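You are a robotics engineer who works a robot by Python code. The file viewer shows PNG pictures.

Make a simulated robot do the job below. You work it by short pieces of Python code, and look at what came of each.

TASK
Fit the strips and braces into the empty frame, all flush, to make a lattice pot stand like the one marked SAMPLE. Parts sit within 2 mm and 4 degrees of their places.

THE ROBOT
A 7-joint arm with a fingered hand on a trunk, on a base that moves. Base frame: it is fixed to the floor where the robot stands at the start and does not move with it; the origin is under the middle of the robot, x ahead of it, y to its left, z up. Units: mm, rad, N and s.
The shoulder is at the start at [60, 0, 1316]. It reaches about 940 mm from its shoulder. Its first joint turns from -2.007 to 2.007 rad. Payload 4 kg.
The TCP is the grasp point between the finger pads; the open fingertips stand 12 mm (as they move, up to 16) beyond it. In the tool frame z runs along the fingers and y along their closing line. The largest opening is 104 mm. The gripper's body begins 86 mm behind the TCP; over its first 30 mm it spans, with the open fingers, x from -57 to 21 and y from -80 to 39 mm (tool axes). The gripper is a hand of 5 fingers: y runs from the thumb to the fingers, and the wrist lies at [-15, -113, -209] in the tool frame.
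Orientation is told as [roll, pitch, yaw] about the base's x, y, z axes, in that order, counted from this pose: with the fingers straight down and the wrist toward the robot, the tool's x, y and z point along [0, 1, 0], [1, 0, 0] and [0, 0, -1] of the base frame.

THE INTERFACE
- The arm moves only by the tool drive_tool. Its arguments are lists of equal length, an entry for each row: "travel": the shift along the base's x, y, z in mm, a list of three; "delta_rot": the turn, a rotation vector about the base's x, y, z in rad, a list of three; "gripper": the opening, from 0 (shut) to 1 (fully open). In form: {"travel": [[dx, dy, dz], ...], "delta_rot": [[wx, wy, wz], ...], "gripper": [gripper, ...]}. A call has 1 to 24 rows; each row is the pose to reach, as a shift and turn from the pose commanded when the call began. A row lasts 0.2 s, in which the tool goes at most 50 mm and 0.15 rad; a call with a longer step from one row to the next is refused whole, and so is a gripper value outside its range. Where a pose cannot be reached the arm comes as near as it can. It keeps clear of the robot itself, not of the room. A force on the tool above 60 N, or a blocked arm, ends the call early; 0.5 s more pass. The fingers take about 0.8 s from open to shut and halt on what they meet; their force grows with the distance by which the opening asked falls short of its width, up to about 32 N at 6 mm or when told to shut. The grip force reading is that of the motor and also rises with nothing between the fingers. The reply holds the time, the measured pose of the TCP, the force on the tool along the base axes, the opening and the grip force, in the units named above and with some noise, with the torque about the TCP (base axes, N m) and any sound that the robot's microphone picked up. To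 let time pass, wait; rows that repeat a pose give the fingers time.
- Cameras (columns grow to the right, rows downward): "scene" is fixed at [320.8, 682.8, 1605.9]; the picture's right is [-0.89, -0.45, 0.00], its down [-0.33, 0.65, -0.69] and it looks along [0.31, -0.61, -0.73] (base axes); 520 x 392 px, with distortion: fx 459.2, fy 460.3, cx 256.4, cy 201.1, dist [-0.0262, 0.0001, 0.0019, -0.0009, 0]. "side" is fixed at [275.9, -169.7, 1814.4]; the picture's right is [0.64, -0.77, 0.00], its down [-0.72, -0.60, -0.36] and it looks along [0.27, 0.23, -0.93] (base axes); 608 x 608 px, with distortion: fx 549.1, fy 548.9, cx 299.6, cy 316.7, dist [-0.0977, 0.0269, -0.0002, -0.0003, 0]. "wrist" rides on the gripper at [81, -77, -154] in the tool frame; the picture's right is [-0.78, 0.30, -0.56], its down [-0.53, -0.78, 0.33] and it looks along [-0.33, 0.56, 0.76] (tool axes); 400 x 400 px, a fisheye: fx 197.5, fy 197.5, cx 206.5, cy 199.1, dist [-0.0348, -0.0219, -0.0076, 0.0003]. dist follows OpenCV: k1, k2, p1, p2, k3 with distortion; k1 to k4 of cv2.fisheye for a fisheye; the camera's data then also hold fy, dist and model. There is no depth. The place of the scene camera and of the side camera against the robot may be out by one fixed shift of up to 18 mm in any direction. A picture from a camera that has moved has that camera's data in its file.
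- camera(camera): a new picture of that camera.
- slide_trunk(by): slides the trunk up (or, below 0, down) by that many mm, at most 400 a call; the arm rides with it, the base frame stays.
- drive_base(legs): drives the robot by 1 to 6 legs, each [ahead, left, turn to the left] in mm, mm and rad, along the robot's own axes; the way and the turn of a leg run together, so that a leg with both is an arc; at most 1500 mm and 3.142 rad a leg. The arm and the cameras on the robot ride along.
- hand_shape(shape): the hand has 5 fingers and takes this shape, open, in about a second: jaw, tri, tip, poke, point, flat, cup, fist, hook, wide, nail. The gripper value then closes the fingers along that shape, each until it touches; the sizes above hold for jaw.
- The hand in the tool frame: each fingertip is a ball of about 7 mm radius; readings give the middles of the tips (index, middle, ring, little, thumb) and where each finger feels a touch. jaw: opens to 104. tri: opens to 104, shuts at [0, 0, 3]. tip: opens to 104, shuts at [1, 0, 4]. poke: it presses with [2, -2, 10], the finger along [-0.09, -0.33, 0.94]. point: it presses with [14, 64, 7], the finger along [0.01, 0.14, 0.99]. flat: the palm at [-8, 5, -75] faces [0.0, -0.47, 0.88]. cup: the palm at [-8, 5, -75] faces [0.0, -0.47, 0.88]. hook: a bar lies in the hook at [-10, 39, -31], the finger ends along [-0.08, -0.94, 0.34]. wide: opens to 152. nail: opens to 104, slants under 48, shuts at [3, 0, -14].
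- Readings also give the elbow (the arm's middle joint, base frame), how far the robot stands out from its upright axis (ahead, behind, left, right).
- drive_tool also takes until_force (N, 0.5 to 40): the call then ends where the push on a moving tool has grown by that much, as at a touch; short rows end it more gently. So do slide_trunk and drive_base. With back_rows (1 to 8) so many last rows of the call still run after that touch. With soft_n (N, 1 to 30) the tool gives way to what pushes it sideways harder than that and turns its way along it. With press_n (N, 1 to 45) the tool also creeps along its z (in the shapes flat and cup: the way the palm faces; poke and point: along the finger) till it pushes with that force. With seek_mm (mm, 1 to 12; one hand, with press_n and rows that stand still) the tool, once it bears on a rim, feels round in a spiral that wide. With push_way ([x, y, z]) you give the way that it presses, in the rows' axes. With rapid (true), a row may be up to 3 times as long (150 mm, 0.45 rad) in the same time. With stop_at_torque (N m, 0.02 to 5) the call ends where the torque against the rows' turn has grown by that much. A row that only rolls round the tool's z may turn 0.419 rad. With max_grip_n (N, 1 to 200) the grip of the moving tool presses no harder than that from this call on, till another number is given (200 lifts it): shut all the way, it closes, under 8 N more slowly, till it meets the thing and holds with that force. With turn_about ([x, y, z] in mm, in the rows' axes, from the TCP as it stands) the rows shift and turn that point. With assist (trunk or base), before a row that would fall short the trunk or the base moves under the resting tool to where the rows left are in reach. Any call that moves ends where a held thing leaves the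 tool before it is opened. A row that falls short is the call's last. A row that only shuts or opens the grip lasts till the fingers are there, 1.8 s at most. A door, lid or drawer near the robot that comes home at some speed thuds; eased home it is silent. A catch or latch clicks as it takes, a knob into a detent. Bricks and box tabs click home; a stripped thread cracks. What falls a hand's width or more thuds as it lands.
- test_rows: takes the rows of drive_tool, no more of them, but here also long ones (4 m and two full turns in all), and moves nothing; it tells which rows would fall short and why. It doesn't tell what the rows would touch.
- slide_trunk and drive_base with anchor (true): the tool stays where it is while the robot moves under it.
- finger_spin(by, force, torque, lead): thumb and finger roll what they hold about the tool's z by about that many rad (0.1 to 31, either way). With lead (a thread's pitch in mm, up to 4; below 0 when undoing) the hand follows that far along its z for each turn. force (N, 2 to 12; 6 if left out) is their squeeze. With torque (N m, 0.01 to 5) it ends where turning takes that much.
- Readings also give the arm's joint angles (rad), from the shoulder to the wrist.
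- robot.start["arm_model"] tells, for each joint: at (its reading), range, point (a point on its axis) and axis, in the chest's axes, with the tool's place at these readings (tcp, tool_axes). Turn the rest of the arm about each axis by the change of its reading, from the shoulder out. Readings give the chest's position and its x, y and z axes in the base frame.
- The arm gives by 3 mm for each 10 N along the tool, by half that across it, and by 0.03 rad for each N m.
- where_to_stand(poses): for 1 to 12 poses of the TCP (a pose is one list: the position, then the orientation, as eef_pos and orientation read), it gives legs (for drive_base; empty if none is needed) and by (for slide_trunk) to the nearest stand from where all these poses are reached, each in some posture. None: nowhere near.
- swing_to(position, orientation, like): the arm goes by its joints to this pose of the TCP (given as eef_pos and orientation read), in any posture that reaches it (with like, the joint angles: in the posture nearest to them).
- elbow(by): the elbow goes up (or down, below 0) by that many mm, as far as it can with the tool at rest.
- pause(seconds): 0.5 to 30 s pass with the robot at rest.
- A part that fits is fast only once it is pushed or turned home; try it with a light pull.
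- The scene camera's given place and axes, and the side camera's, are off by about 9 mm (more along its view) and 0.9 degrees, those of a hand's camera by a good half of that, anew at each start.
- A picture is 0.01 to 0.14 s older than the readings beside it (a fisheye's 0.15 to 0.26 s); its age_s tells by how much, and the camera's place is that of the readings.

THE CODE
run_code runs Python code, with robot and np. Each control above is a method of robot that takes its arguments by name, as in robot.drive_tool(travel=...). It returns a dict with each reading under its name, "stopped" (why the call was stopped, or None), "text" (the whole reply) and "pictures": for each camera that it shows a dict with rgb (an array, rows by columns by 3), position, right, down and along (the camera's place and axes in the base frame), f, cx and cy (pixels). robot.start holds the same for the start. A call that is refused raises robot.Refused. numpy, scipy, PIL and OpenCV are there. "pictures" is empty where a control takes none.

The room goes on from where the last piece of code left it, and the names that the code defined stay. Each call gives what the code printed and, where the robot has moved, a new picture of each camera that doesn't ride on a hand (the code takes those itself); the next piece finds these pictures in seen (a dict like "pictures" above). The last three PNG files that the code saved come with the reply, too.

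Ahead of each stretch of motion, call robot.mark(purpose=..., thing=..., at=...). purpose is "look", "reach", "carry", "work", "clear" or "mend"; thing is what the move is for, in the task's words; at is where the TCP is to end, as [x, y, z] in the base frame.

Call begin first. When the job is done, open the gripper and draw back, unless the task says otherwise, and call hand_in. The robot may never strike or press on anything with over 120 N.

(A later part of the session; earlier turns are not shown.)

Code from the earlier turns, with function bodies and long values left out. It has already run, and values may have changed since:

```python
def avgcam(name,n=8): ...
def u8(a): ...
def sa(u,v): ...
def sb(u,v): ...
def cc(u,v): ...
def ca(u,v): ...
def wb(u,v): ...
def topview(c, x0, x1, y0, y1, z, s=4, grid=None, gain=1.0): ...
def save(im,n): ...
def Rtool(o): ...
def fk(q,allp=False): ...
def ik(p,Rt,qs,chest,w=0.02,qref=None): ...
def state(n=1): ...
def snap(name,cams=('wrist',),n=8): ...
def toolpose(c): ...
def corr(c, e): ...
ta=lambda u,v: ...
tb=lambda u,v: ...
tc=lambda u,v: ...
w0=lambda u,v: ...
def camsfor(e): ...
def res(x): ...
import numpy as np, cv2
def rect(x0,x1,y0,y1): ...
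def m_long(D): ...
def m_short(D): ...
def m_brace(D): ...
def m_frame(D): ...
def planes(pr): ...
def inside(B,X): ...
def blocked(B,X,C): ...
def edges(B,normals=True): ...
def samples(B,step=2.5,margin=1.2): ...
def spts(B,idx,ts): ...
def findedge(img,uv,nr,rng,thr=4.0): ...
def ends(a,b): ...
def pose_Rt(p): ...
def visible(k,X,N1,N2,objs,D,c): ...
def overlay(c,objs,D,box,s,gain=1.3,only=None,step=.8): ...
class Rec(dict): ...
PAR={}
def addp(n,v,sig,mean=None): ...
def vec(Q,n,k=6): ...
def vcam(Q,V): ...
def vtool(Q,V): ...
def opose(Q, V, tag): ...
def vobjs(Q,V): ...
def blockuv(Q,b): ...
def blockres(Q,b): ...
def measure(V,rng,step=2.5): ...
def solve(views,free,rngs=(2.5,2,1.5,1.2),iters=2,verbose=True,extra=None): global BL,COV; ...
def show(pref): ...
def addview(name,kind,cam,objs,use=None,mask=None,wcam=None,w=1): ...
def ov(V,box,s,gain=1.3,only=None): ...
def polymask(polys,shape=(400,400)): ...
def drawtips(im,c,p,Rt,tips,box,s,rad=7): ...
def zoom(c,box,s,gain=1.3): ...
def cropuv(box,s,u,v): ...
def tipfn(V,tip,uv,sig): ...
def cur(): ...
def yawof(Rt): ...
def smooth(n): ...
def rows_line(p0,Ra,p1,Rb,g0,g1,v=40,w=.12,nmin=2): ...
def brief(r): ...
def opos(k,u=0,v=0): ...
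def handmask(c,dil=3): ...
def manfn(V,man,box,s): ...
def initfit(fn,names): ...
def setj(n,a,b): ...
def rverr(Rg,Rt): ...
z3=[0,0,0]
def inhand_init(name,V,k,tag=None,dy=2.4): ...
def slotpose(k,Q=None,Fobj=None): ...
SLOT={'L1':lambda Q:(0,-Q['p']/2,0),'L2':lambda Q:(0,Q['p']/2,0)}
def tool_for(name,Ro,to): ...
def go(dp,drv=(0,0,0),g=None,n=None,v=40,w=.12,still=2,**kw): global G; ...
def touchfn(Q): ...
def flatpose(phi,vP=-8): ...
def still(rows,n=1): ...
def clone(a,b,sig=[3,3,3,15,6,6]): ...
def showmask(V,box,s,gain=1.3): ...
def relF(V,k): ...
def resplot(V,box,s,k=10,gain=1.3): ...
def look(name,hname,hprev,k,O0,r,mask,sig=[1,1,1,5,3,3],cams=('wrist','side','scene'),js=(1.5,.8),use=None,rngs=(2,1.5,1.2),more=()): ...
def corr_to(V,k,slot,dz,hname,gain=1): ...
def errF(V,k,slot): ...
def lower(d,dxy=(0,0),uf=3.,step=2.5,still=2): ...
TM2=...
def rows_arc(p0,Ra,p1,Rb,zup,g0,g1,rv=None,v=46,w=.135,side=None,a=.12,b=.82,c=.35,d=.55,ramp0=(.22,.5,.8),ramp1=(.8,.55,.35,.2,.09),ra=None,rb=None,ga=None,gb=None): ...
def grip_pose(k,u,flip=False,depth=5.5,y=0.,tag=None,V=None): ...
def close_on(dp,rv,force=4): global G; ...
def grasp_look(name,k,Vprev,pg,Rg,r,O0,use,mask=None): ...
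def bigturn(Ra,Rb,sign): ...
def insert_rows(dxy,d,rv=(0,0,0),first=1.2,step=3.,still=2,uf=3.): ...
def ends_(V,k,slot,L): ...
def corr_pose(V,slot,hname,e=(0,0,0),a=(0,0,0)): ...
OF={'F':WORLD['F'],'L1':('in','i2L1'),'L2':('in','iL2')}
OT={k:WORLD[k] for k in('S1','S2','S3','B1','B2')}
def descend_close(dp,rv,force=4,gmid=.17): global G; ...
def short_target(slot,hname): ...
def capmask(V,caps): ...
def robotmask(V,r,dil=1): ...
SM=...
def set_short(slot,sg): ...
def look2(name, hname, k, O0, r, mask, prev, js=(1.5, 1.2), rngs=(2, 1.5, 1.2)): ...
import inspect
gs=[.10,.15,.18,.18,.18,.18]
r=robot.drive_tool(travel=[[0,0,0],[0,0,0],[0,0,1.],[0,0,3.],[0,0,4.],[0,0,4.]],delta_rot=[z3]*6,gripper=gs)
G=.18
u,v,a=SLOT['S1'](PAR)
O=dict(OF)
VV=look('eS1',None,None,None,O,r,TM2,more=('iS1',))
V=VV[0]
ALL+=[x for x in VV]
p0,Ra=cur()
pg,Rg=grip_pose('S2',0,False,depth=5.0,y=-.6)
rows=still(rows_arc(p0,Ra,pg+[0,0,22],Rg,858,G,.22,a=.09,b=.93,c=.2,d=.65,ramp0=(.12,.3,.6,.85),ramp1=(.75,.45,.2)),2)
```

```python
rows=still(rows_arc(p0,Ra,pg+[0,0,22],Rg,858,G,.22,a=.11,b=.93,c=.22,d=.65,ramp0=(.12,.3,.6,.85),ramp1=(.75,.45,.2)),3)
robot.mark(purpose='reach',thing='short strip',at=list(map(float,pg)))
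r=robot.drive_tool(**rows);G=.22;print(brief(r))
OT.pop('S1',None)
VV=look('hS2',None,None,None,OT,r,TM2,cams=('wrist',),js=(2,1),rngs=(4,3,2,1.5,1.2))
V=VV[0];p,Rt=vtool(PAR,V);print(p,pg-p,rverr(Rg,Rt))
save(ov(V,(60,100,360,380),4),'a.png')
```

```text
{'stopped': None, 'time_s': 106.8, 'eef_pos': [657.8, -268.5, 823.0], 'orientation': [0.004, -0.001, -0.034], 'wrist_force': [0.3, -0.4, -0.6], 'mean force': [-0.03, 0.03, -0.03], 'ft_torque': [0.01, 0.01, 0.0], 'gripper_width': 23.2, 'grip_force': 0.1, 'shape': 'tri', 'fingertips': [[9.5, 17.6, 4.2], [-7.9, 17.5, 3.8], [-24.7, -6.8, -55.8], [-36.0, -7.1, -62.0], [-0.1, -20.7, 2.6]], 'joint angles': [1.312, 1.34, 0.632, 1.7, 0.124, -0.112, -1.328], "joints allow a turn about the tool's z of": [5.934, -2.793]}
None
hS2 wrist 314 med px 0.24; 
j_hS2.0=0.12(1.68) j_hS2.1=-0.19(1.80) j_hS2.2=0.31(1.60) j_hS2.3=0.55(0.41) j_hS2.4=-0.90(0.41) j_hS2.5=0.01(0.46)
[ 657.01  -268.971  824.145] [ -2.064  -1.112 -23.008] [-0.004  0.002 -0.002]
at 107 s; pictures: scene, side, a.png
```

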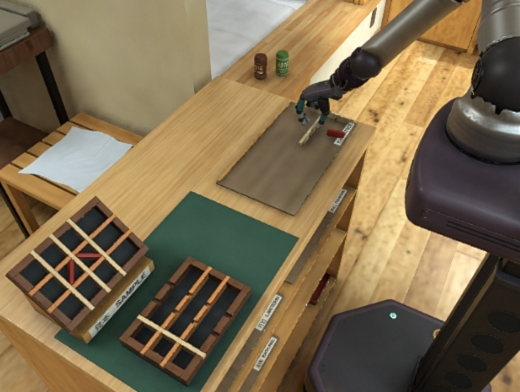

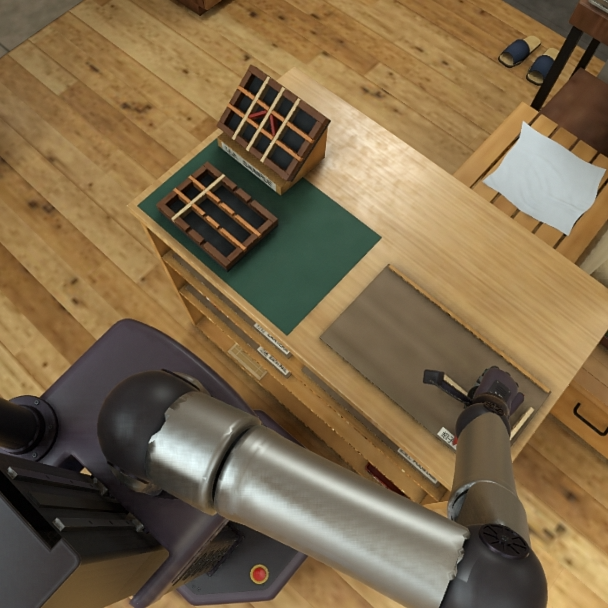

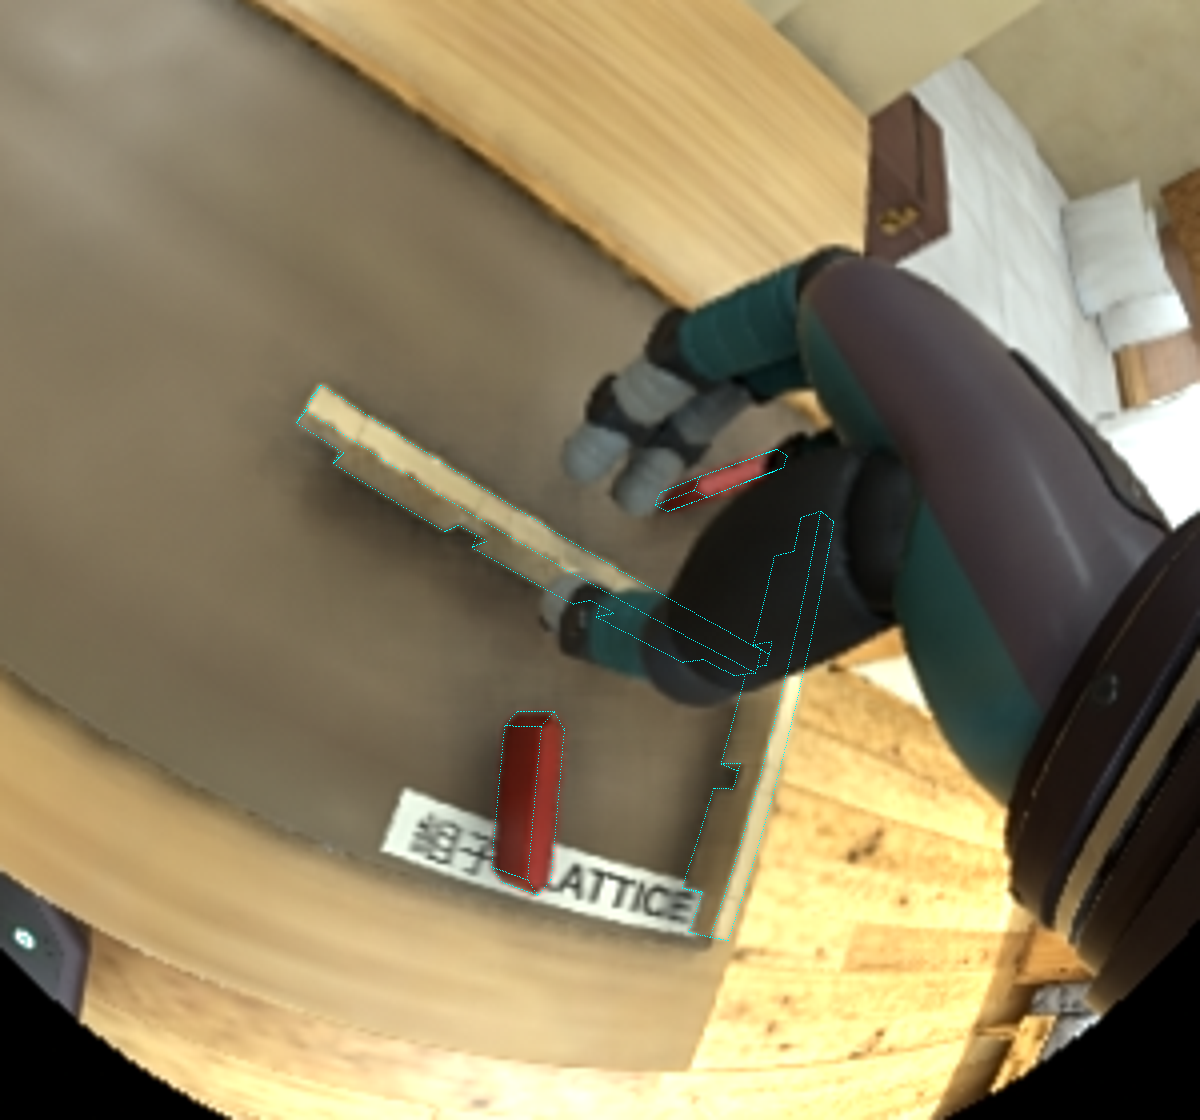

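```python
ALL+=VV
Vp=V
r=descend_close(pg-p,rverr(Rg,Rt));print(brief(r))
O=dict(OT);O.pop('S2')
VV=grasp_look('gS2','S2',Vp,pg,Rg,r,O,None,mask=SM)
V=VV[0];print(vec(PAR,'gS2_h').round(2))
save(ov(V,(60,100,360,380),4),'a.png')
```

```text
{'stopped': None, 'time_s': 110.3, 'eef_pos': [654.3, -270.5, 802.8], 'orientation': [-0.009, 0.001, -0.034], 'wrist_force': [0.4, 0.1, 1.4], 'mean force': [-0.09, 0.02, 0.22], 'ft_torque': [0.0, 0.01, 0.02], 'gripper_width': 4.0, 'grip_force': 3.3, 'shape': 'tri', 'fingertips': [[8.8, 9.8, 3.6], [-8.4, 8.7, 4.5], [-24.9, -6.7, -59.7], [-35.9, -7.4, -65.5], [-0.2, -9.8, 3.1]], 'touch': [[9.7, 5.2, 4.3], [-7.3, 3.8, 4.3], None, None, [-0.2, -3.4, 2.8]], 'joint angles': [1.314, 1.398, 0.625, 1.672, 0.094, -0.136, -1.34], "joints allow a turn about the tool's z of": [6.109, -2.793]}
None
gS2 wrist 291 med px 0.37; 
gS2_h.0=-0.28(0.60) gS2_h.1=-0.68(0.56) gS2_h.2=5.05(0.92) gS2_h.3=-10.89(3.02) gS2_h.4=-0.06(1.44) gS2_h.5=156.25(1.15) j_gS2.0=0.60(1.35) j_gS2.1=0.54(1.40) j_gS2.2=-0.04(1.41) j_gS2.3=-0.58(0.36) j_gS2.4=0.30(0.42) j_gS2.5=-0.11(0.49)
[ -0.28  -0.68   5.05 -10.89  -0.06 156.25]
at 110 s; pictures: scene, side, a.png
```

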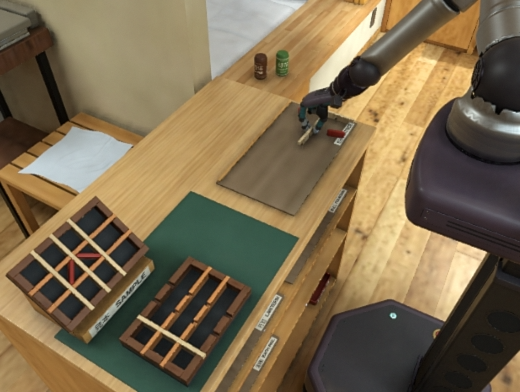

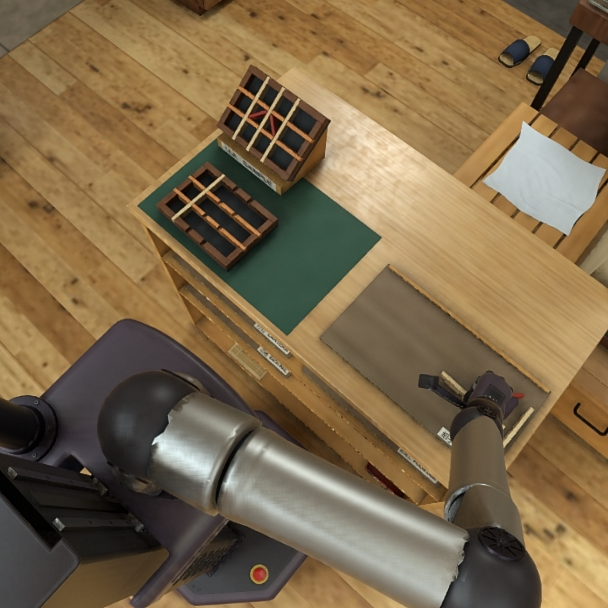

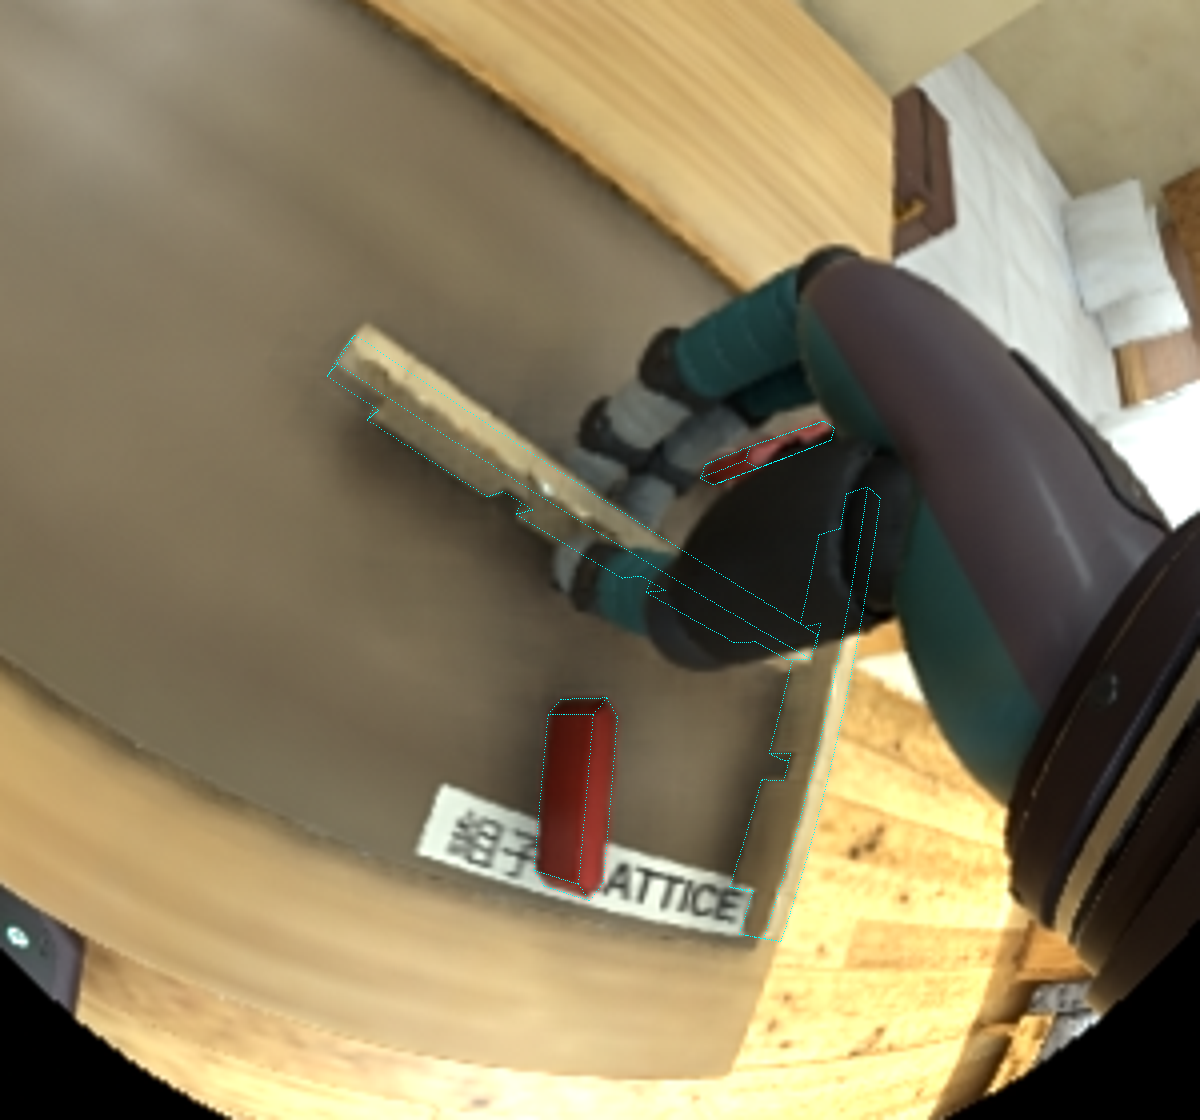

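```python
v=snap('tmp',('wrist',),10)
from PIL import Image
im=Image.fromarray(v['wrist']['rgb'].astype(np.uint8)).crop((130,160,290,280)).resize((1280,960),Image.BICUBIC);im.save('b.png')
print(v['wrist']['tips'].round(1))
clone('gS2_h','gS2b_0',[1]*6)
PAR['gS2b_0.3']=0;PAR['gS2b_0.1']=.5;PAR['gS2b_0.5']=157-4
print(vec(PAR,'gS2b_0'))
for yw in (-5,0,5):
    PAR['gS2b_0.5']=157+yw
    VV=look('gS2b','gS2b_h','gS2b_0','S2',O,r,SM,sig=[2,2,1,12,1.5,5],cams=('wrist',),rngs=(5,4,3,2,1.5,1.2))
    save(ov(VV[0],(130,160,290,280),8),f'c{yw}.png') if yw==5 else None
```

```text
Traceback (most recent call last):
  File "code77", line 4, in <module>
    print(v['wrist']['tips'].round(1))
          ~~~~~~~~~~^^^^^^^^
KeyError: 'tips'
at 110 s; pictures: b.png
```

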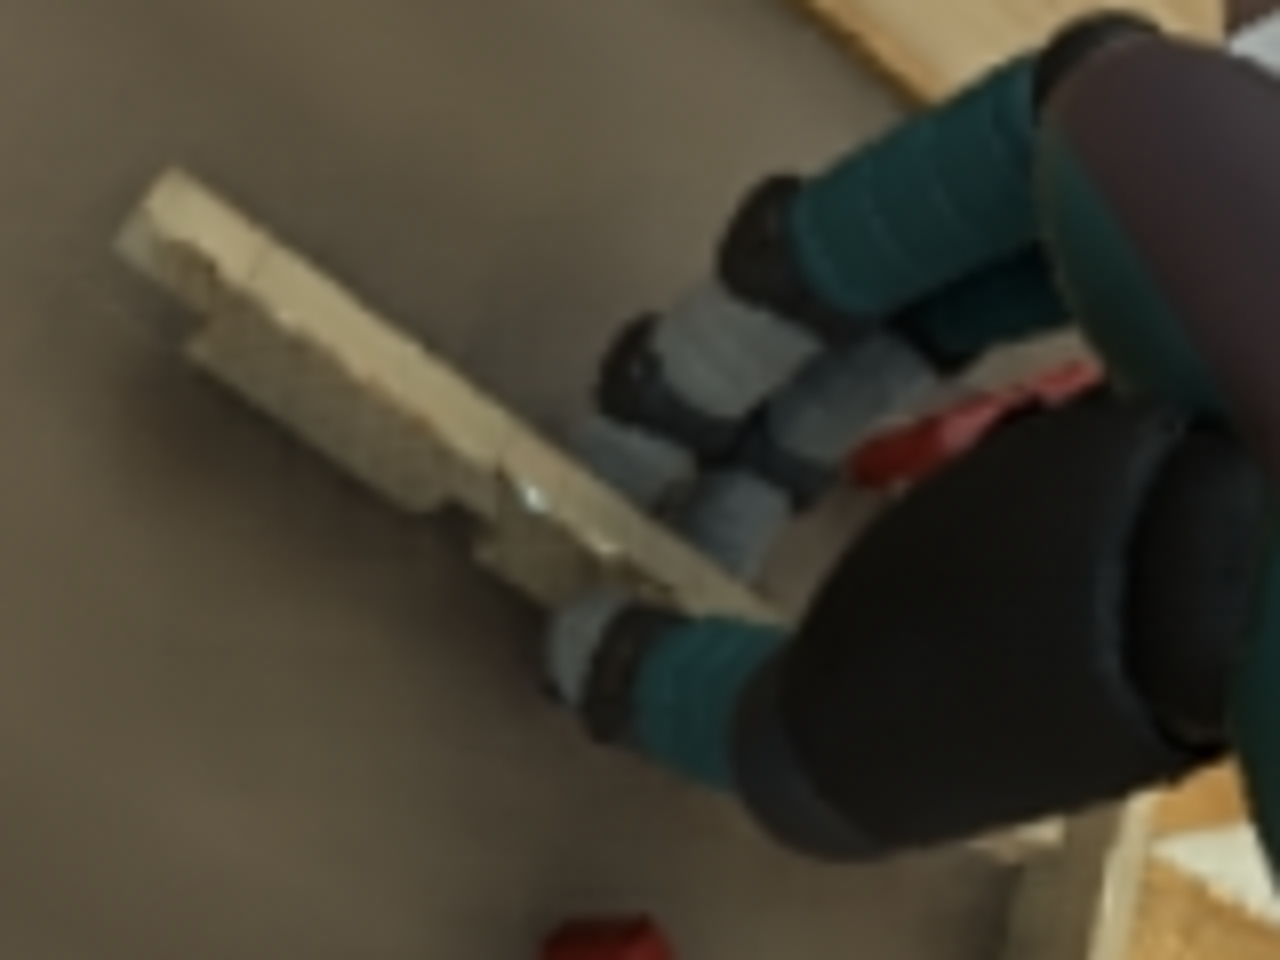

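```python
clone('gS2_h','gS2b_0',[1]*6)
PAR['gS2b_0.3']=0;PAR['gS2b_0.1']=.3
for yw in (-5,0):
    PAR['gS2b_0.5']=157+yw
    VV=look('gS2b','gS2b_h','gS2b_0','S2',O,r,SM,sig=[2,2,1,12,1.5,5],cams=('wrist',),rngs=(5,4,3,2,1.5,1.2))
    save(ov(VV[0],(130,160,290,280),8),f'c{yw}.png')
```

```text
gS2b wrist 338 med px 0.26; 
gS2b_h.0=0.29(0.53) gS2b_h.1=-0.85(0.45) gS2b_h.2=5.02(0.84) gS2b_h.3=2.35(2.21) gS2b_h.4=-0.20(1.30) gS2b_h.5=150.74(0.86) j_gS2b.0=0.60(1.35) j_gS2b.1=0.53(1.40) j_gS2b.2=-0.04(1.41) j_gS2b.3=-0.58(0.36) j_gS2b.4=0.30(0.42) j_gS2b.5=-0.11(0.49)
gS2b wrist 338 med px 0.25; 
gS2b_h.0=0.28(0.53) gS2b_h.1=-0.86(0.45) gS2b_h.2=5.05(0.83) gS2b_h.3=2.29(2.20) gS2b_h.4=-0.39(1.28) gS2b_h.5=150.88(0.84) j_gS2b.0=0.60(1.35) j_gS2b.1=0.53(1.40) j_gS2b.2=-0.05(1.41) j_gS2b.3=-0.58(0.36) j_gS2b.4=0.30(0.42) j_gS2b.5=-0.12(0.49)
at 110 s; pictures: c-5.png, c0.png
```

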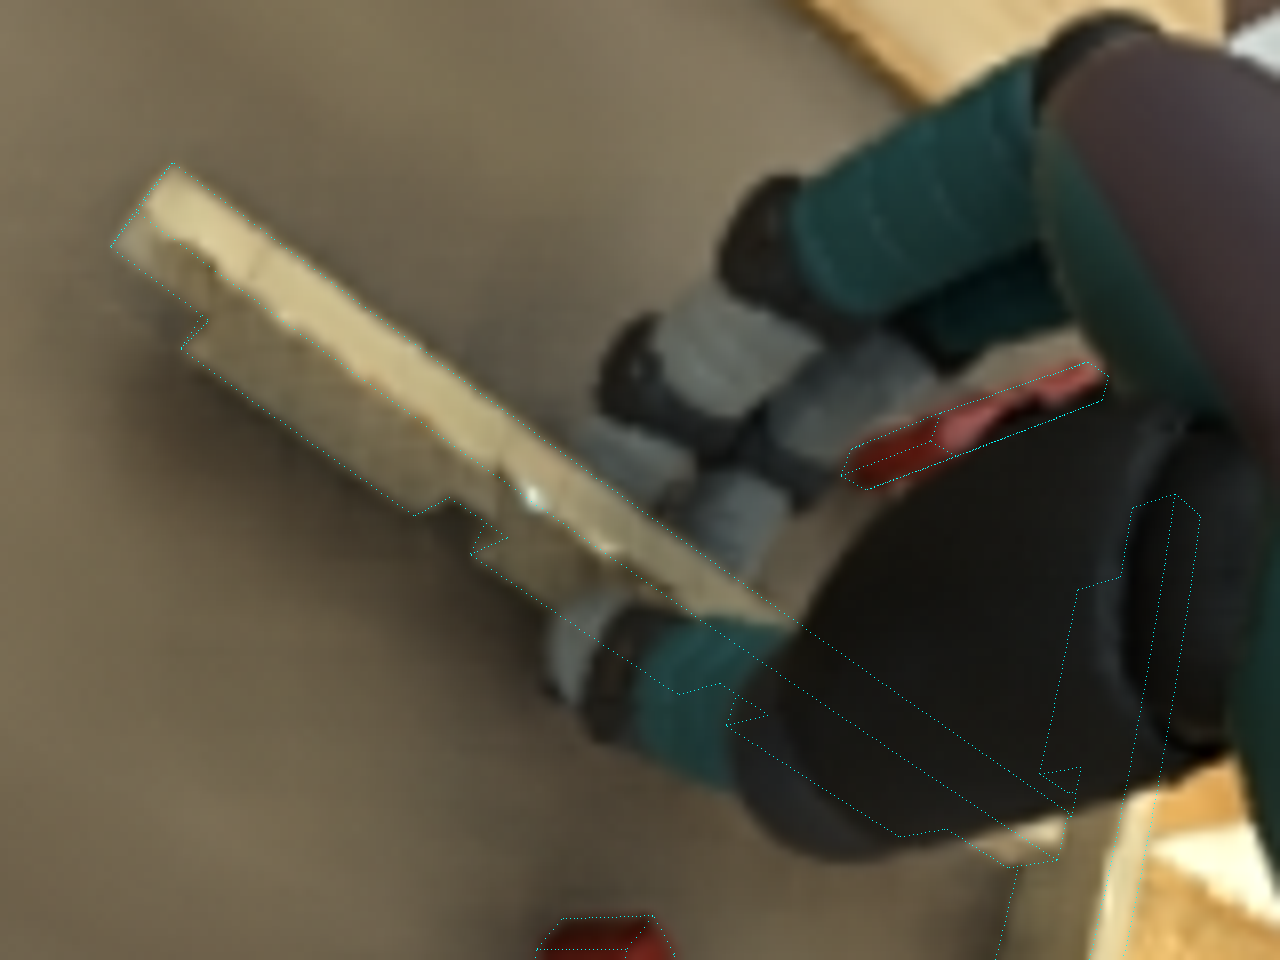

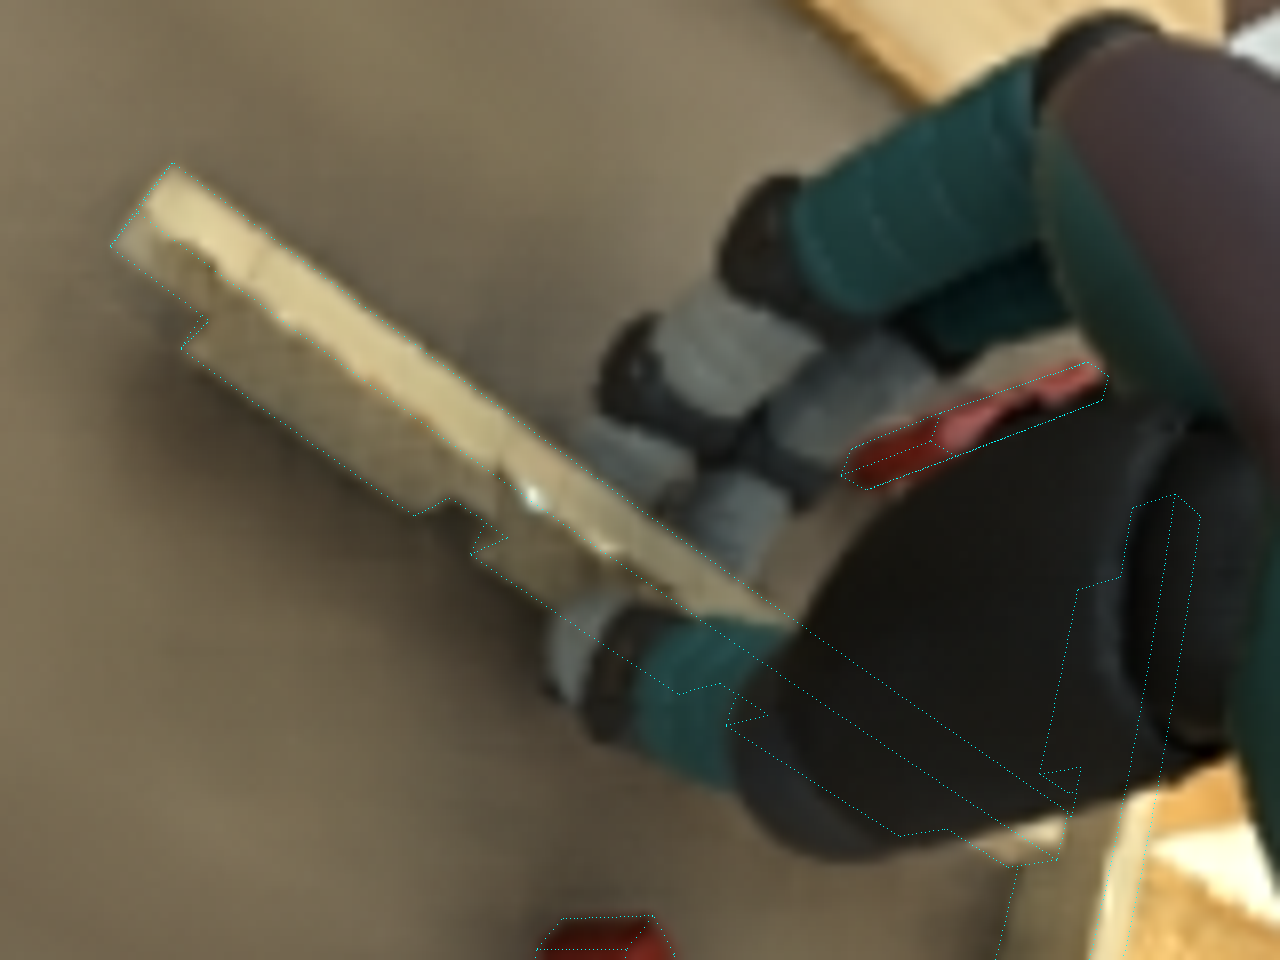

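```python
Vg=VV[0];OT.pop('S2',None)
print(SLOT['S2'](PAR))
pt,Rtt=short_target('S2','gS2b_h');print(SLOT['S2'](PAR))
set_short('S2',int(np.sign(SLOT['S2'](PAR)[2])))
Ro,to=slotpose('S2');pt,Rtt=tool_for('gS2b_h',Ro,to);print(pt,yawof(Rtt))
p0,Ra=vtool(PAR,Vg);print(p0,yawof(Ra))
rows=still(rows_arc(p0,Ra,pt+[0,0,23.5],Rtt,846,0,0,v=42,a=.12,b=.92,c=.25,d=.75,ramp0=(.12,.3,.6,.85),ramp1=(.75,.45,.2)),1)
print(len(rows['travel']));print(np.c_[np.array(rows['travel'])+p0,np.array(rows['delta_rot'])[:,2]].round(2))
print(robot.test_rows(**{k:v[:24] for k,v in rows.items()})['text'][:100])
```

```text
(np.float64(10.15464441104158), 0, 1.5707963267948966)
(np.float64(10.15464441104158), 0, 1.5707963267948966)
[637.766 381.079 804.742] [-0.005 -0.023  1.586]
[ 654.056 -269.739  801.527] [-0.008  0.001 -0.032]
22
[[ 654.06 -269.74  806.32    0.  ]
 [ 654.06 -269.74  818.29    0.  ]
 [ 653.78 -258.72  837.86    0.03]
 [ 652.97 -226.17  845.97    0.11]
 [ 651.97 -186.29  846.      0.21]
 [ 650.97 -146.4   846.      0.31]
 [ 649.97 -106.51  846.      0.41]
 [ 648.97  -66.62  846.      0.5 ]
 [ 647.97  -26.73  846.      0.6 ]
 [ 646.98   13.16  846.      0.7 ]
 [ 645.98   53.05  846.      0.8 ]
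 [ 644.98   92.94  846.      0.9 ]
 [ 643.98  132.83  846.      1.  ]
 [ 642.98  172.72  846.      1.1 ]
 [ 641.98  212.61  846.      1.2 ]
 [ 640.98  252.5   846.      1.3 ]
 [ 639.99  292.39  846.      1.4 ]
 [ 638.99  332.25  845.01    1.5 ]
 [ 638.25  361.87  840.97    1.57]
 [ 637.82  378.82  835.27    1.61]
 [ 637.77  381.08  828.24    1.62]
 [ 637.77  381.08  828.24    1.62]]
every row is in reach
fingertips at the last pose, as now bent (base frame): [[629.0, 391.0, 824.0],
at 110 s; pictures: scene, side
```

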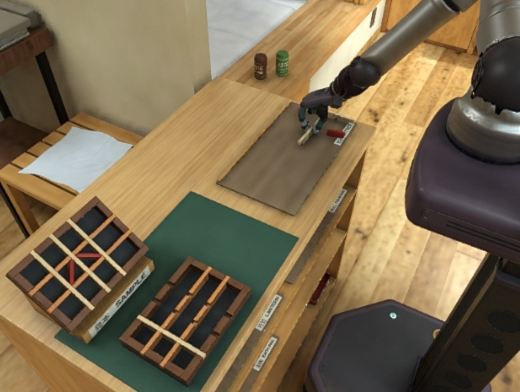

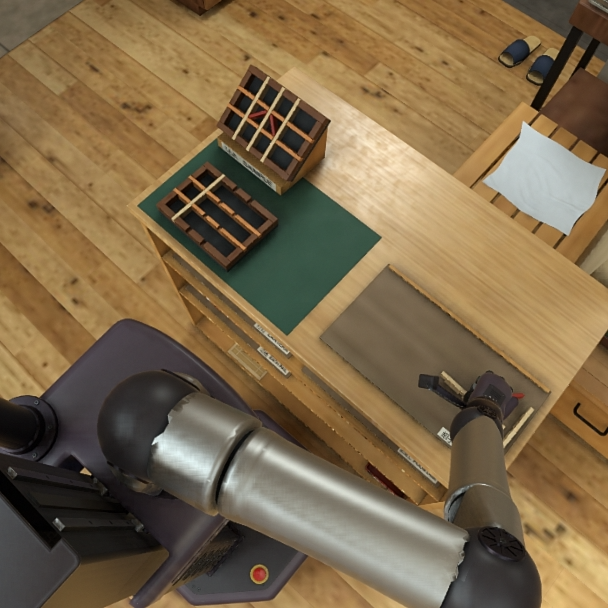

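```python
rows=still(rows_arc(p0,Ra,pt+[0,0,24.],Rtt,846,0,0,v=42,a=.12,b=.92,c=.25,d=.75,ramp0=(.12,.3,.6,.85),ramp1=(.75,.45,.2)),3)
robot.mark(purpose='carry',thing='short strip',at=list(map(float,pt)))
r=robot.drive_tool(**rows);print(brief(r))
VV=look('aS2','aS2_h','gS2b_h','S2',OF,r,SM,sig=[1,1,1,4,3,2],rngs=(4,3,2,1.5,1.2));HV=list(VV)
V=VV[0];errF(V,'S2','S2');ends_(V,'S2','S2',PAR['LS'])
save(ov(V,(80,130,340,380),5),'a.png')
```

```text
{'stopped': None, 'time_s': 116.0, 'eef_pos': [637.6, 381.0, 828.9], 'orientation': [-0.008, -0.025, 1.58], 'wrist_force': [0.1, -0.4, -0.6], 'mean force': [0.35, -0.11, -0.2], 'ft_torque': [-0.05, -0.02, 0.01], 'gripper_width': 2.6, 'grip_force': 4.1, 'shape': 'tri', 'fingertips': [[8.8, 9.8, 3.6], [-8.8, 8.8, 4.3], [-25.6, -5.7, -62.6], [-37.1, -7.5, -66.6], [-0.2, -9.8, 3.1]], 'touch': [[8.8, 5.0, 4.1], [-8.0, 4.0, 3.3], None, None, [-0.5, -5.0, 4.0]], 'joint angles': [-0.089, 1.363, 0.641, 1.527, 0.209, 0.157, -1.6], "joints allow a turn about the tool's z of": [6.283, -2.443]}
None
aS2 wrist 1025 med px 0.21; aS2 side 519 med px 0.14; aS2 scene 1125 med px 0.12; 
aS2_h.0=-0.26(0.25) aS2_h.1=-0.76(0.37) aS2_h.2=5.07(0.38) aS2_h.3=1.67(1.81) aS2_h.4=-1.72(0.75) aS2_h.5=150.86(0.49) j_aS2.0=0.39(1.14) j_aS2.1=-0.78(1.16) j_aS2.2=-0.30(0.76) j_aS2.3=0.37(0.21) j_aS2.4=0.34(0.25) j_aS2.5=0.53(0.20)
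S2: along 0.98 across 1.24 up 23.74 | roll -0.010 pitch -0.012 yaw -0.007
end 1 body bottom corner [63.11  0.61  5.23] tenon underside [70.15  0.65 14.96]
end -1 body bottom corner [-60.7    1.49   3.77] tenon underside [-67.97   1.64  13.32]
at 116 s; pictures: scene, side, a.png
```

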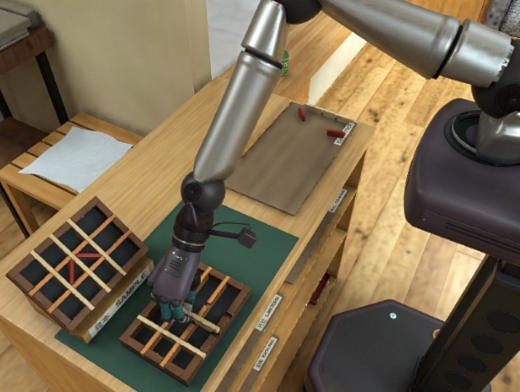

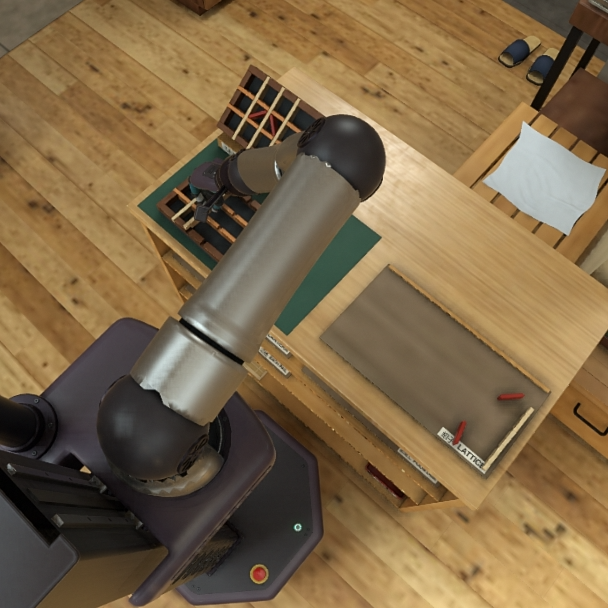

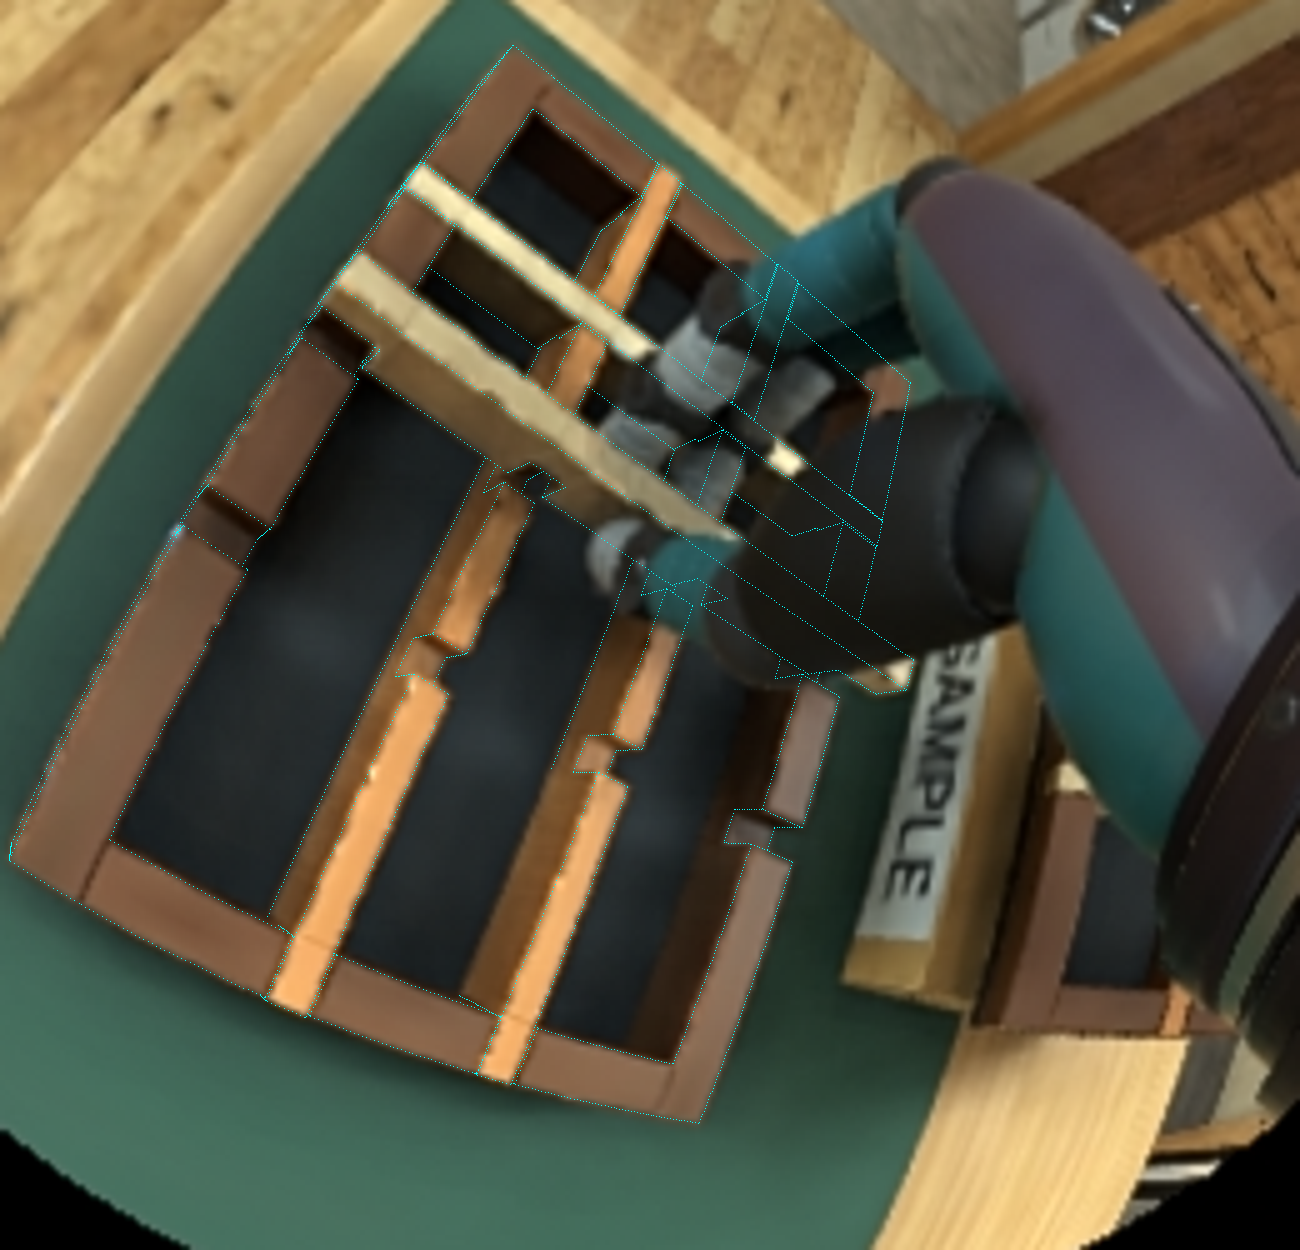

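```python
e,a=errF(V,'S2','S2')
dp,rv=corr_pose(V,'S2','aS2_h',(0,0,e[2]));print(dp,rv)
d=e[2]-12.
zs=[.5,1.2,2.2,5,8,d,d,d,d]
r=robot.drive_tool(travel=[[float(dp[0]),float(dp[1]),-float(z)] for z in zs],delta_rot=[list(map(float,rv))]*len(zs),gripper=[G]*len(zs),until_force=3.)
print(brief(r))
if r['stopped']: r=robot.pause(seconds=.5)
VV=look('cS2','cS2_h','aS2_h','S2',OF,r,SM,sig=[.4,.3,.4,2,2,1])
V=VV[0];errF(V,'S2','S2');ends_(V,'S2','S2',PAR['LS'])
save(ov(V,(80,130,340,380),5),'a.png')
```

```text
S2: along 0.98 across 1.24 up 23.74 | roll -0.010 pitch -0.012 yaw -0.007
[ 1.092  1.136 -0.012] [-0.01  -0.011  0.007]
{'stopped': None, 'time_s': 117.9, 'eef_pos': [639.9, 382.8, 816.7], 'orientation': [-0.011, -0.016, 1.589], 'wrist_force': [-0.3, -0.8, -0.4], 'mean force': [-0.39, -0.24, 0.15], 'ft_torque': [-0.01, -0.03, 0.0], 'gripper_width': 3.0, 'grip_force': 3.9, 'shape': 'tri', 'fingertips': [[8.8, 9.8, 3.6], [-8.8, 8.8, 4.3], [-25.6, -5.7, -62.6], [-37.1, -7.5, -66.6], [-0.2, -9.8, 3.1]], 'touch': [[8.8, 4.7, 3.9], [-8.0, 4.4, 3.8], None, None, [0.5, -4.2, 3.0]], 'joint angles': [-0.103, 1.388, 0.63, 1.497, 0.201, 0.164, -1.604], "joints allow a turn about the tool's z of": [6.283, -2.443]}
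None
cS2 wrist 1007 med px 0.23; cS2 side 531 med px 0.14; cS2 scene 1107 med px 0.13; 
cS2_h.0=-0.31(0.19) cS2_h.1=-0.71(0.25) cS2_h.2=4.70(0.29) cS2_h.3=0.88(1.46) cS2_h.4=-0.71(0.71) cS2_h.5=151.25(0.43) j_cS2.0=-0.42(1.12) j_cS2.1=-0.93(1.16) j_cS2.2=-2.34(0.77) j_cS2.3=0.01(0.20) j_cS2.4=-1.17(0.23) j_cS2.5=0.08(0.19)
S2: along -0.47 across 0.88 up 12.11 | roll -0.008 pitch 0.000 yaw 0.006
end 1 body bottom corner [61.43  1.09 -7.16] tenon underside [68.58  1.21  2.48]
end -1 body bottom corner [-62.4    0.38  -7.1 ] tenon underside [-69.54   0.41   2.54]
at 118 s; pictures: scene, side, a.png
```

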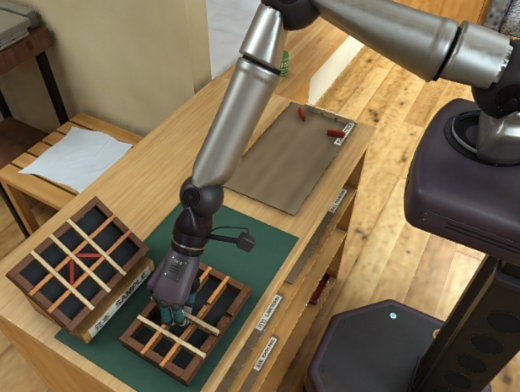

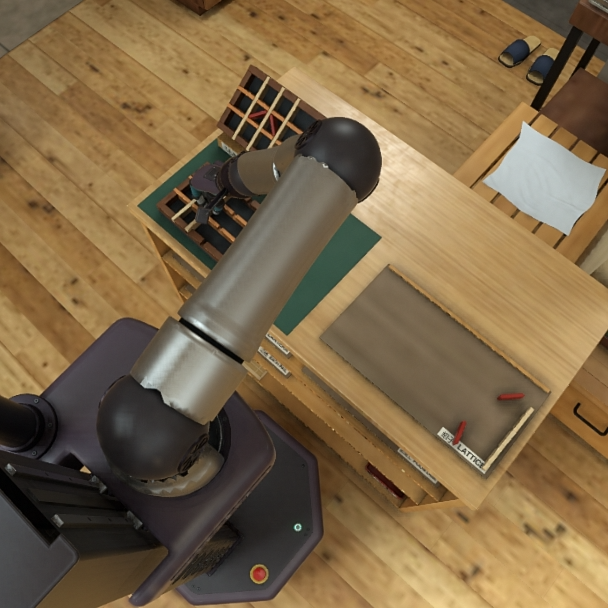

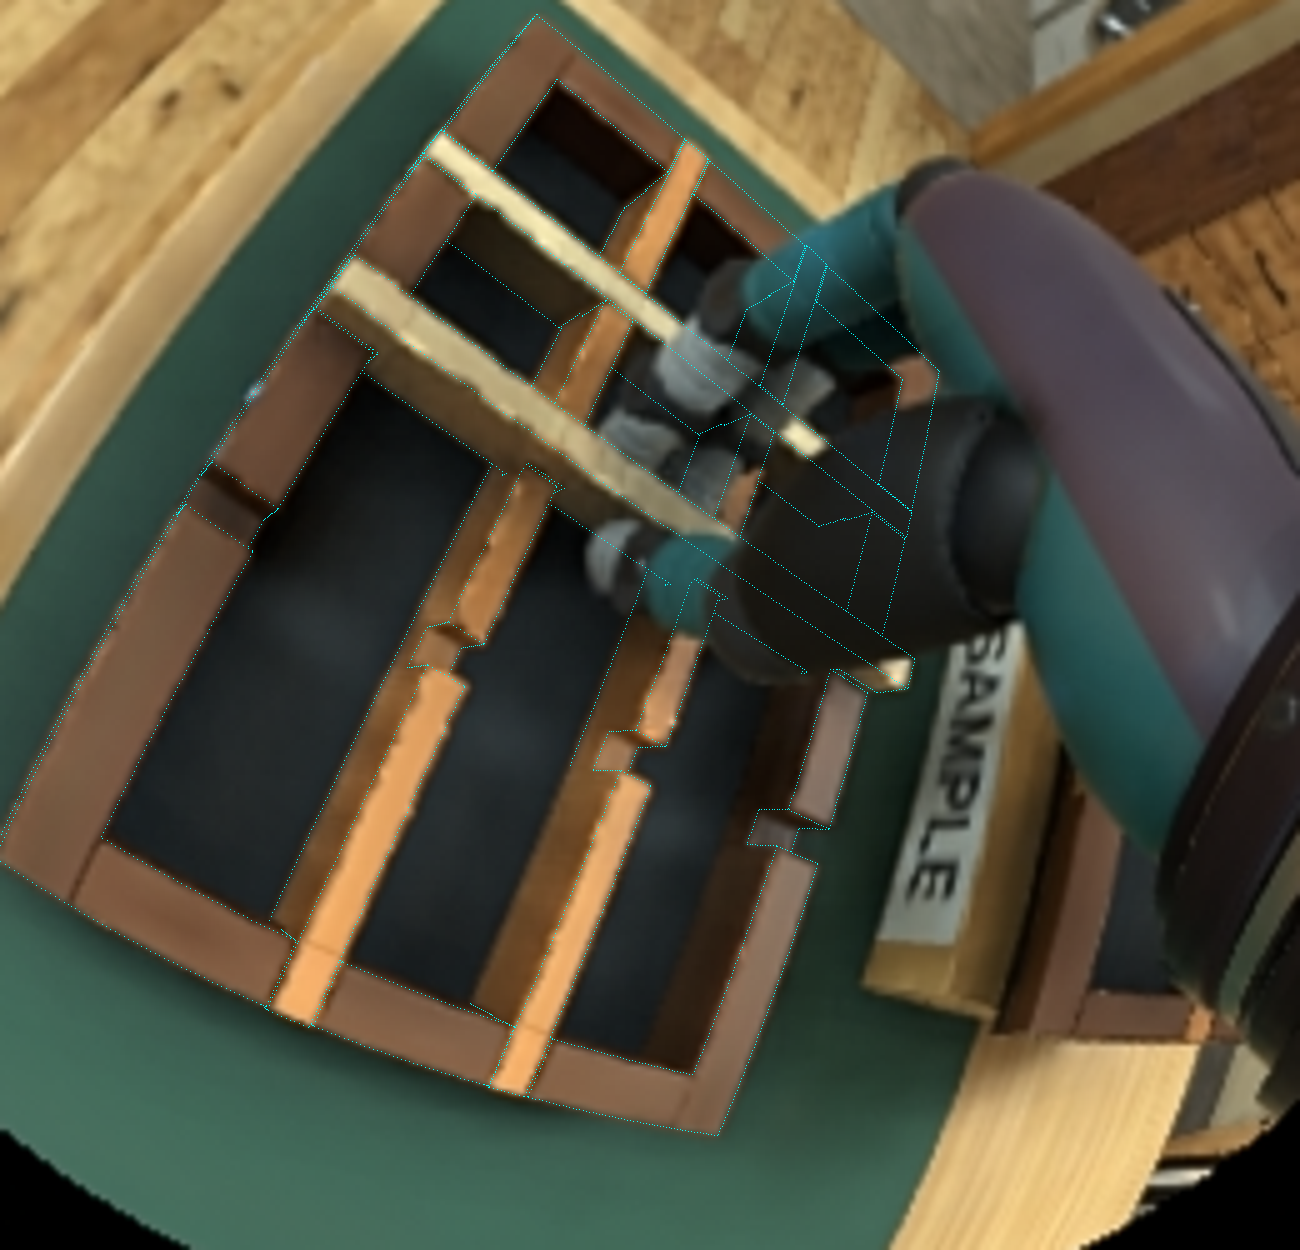

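```python
e,a=errF(V,'S2','S2')
dp,rv=corr_pose(V,'S2','cS2_h',(0,0,e[2]));print(dp,rv)
dxy=np.array([dp[0]*.5,dp[1]*.9]);rv=np.array([0,0,rv[2]*.8])
d=e[2]-3.
zs=[.2,.8,1.8,4,7,d,d,d,d]
r=robot.drive_tool(travel=[[float(dxy[0]),float(dxy[1]),-float(z)] for z in zs],delta_rot=[list(map(float,rv))]*len(zs),gripper=[G]*len(zs),until_force=3.)
print(brief(r))
if r['stopped']: r=robot.pause(seconds=.5)
VV=look('dS2','dS2_h','cS2_h','S2',OF,r,SM,sig=[.4,.3,.4,2,3,1])
V=VV[0];errF(V,'S2','S2');ends_(V,'S2','S2',PAR['LS'])
save(ov(V,(80,130,340,380),5),'a.png')
```

```text
S2: along -0.47 across 0.88 up 12.11 | roll -0.008 pitch 0.000 yaw 0.006
[-0.434  0.869 -0.002] [-0.007  0.001 -0.006]
{'stopped': None, 'time_s': 119.9, 'eef_pos': [639.8, 383.4, 808.0], 'orientation': [-0.011, -0.016, 1.589], 'wrist_force': [-0.1, -0.3, 0.3], 'mean force': [-0.32, -0.66, 0.28], 'ft_torque': [0.03, -0.01, -0.04], 'gripper_width': 4.4, 'grip_force': 4.2, 'shape': 'tri', 'fingertips': [[8.8, 9.8, 3.6], [-8.8, 8.8, 4.3], [-25.6, -5.7, -62.6], [-37.1, -7.5, -66.6], [-0.2, -9.8, 3.1]], 'touch': [[8.8, 3.6, 3.6], [-8.2, 3.7, 4.3], None, None, [-1.0, -4.4, 2.9]], 'joint angles': [-0.106, 1.414, 0.63, 1.48, 0.194, 0.157, -1.609], "joints allow a turn about the tool's z of": [6.283, -2.443]}
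None
dS2 wrist 978 med px 0.23; dS2 side 564 med px 0.15; dS2 scene 1101 med px 0.15; 
dS2_h.0=-0.40(0.19) dS2_h.1=-0.72(0.25) dS2_h.2=4.51(0.26) dS2_h.3=0.94(1.58) dS2_h.4=0.94(0.63) dS2_h.5=150.65(0.43) j_dS2.0=-1.04(1.10) j_dS2.1=0.18(1.13) j_dS2.2=0.05(0.75) j_dS2.3=-0.63(0.18) j_dS2.4=-0.52(0.22) j_dS2.5=-1.24(0.18)
S2: along 0.06 across -0.07 up 2.38 | roll -0.008 pitch 0.017 yaw -0.001
end 1 body bottom corner [ 61.64  -0.3  -17.89] tenon underside [68.95 -0.22 -8.37]
end -1 body bottom corner [-62.17  -0.15 -15.82] tenon underside [-69.16  -0.07  -6.06]
at 120 s; pictures: scene, side, a.png
```

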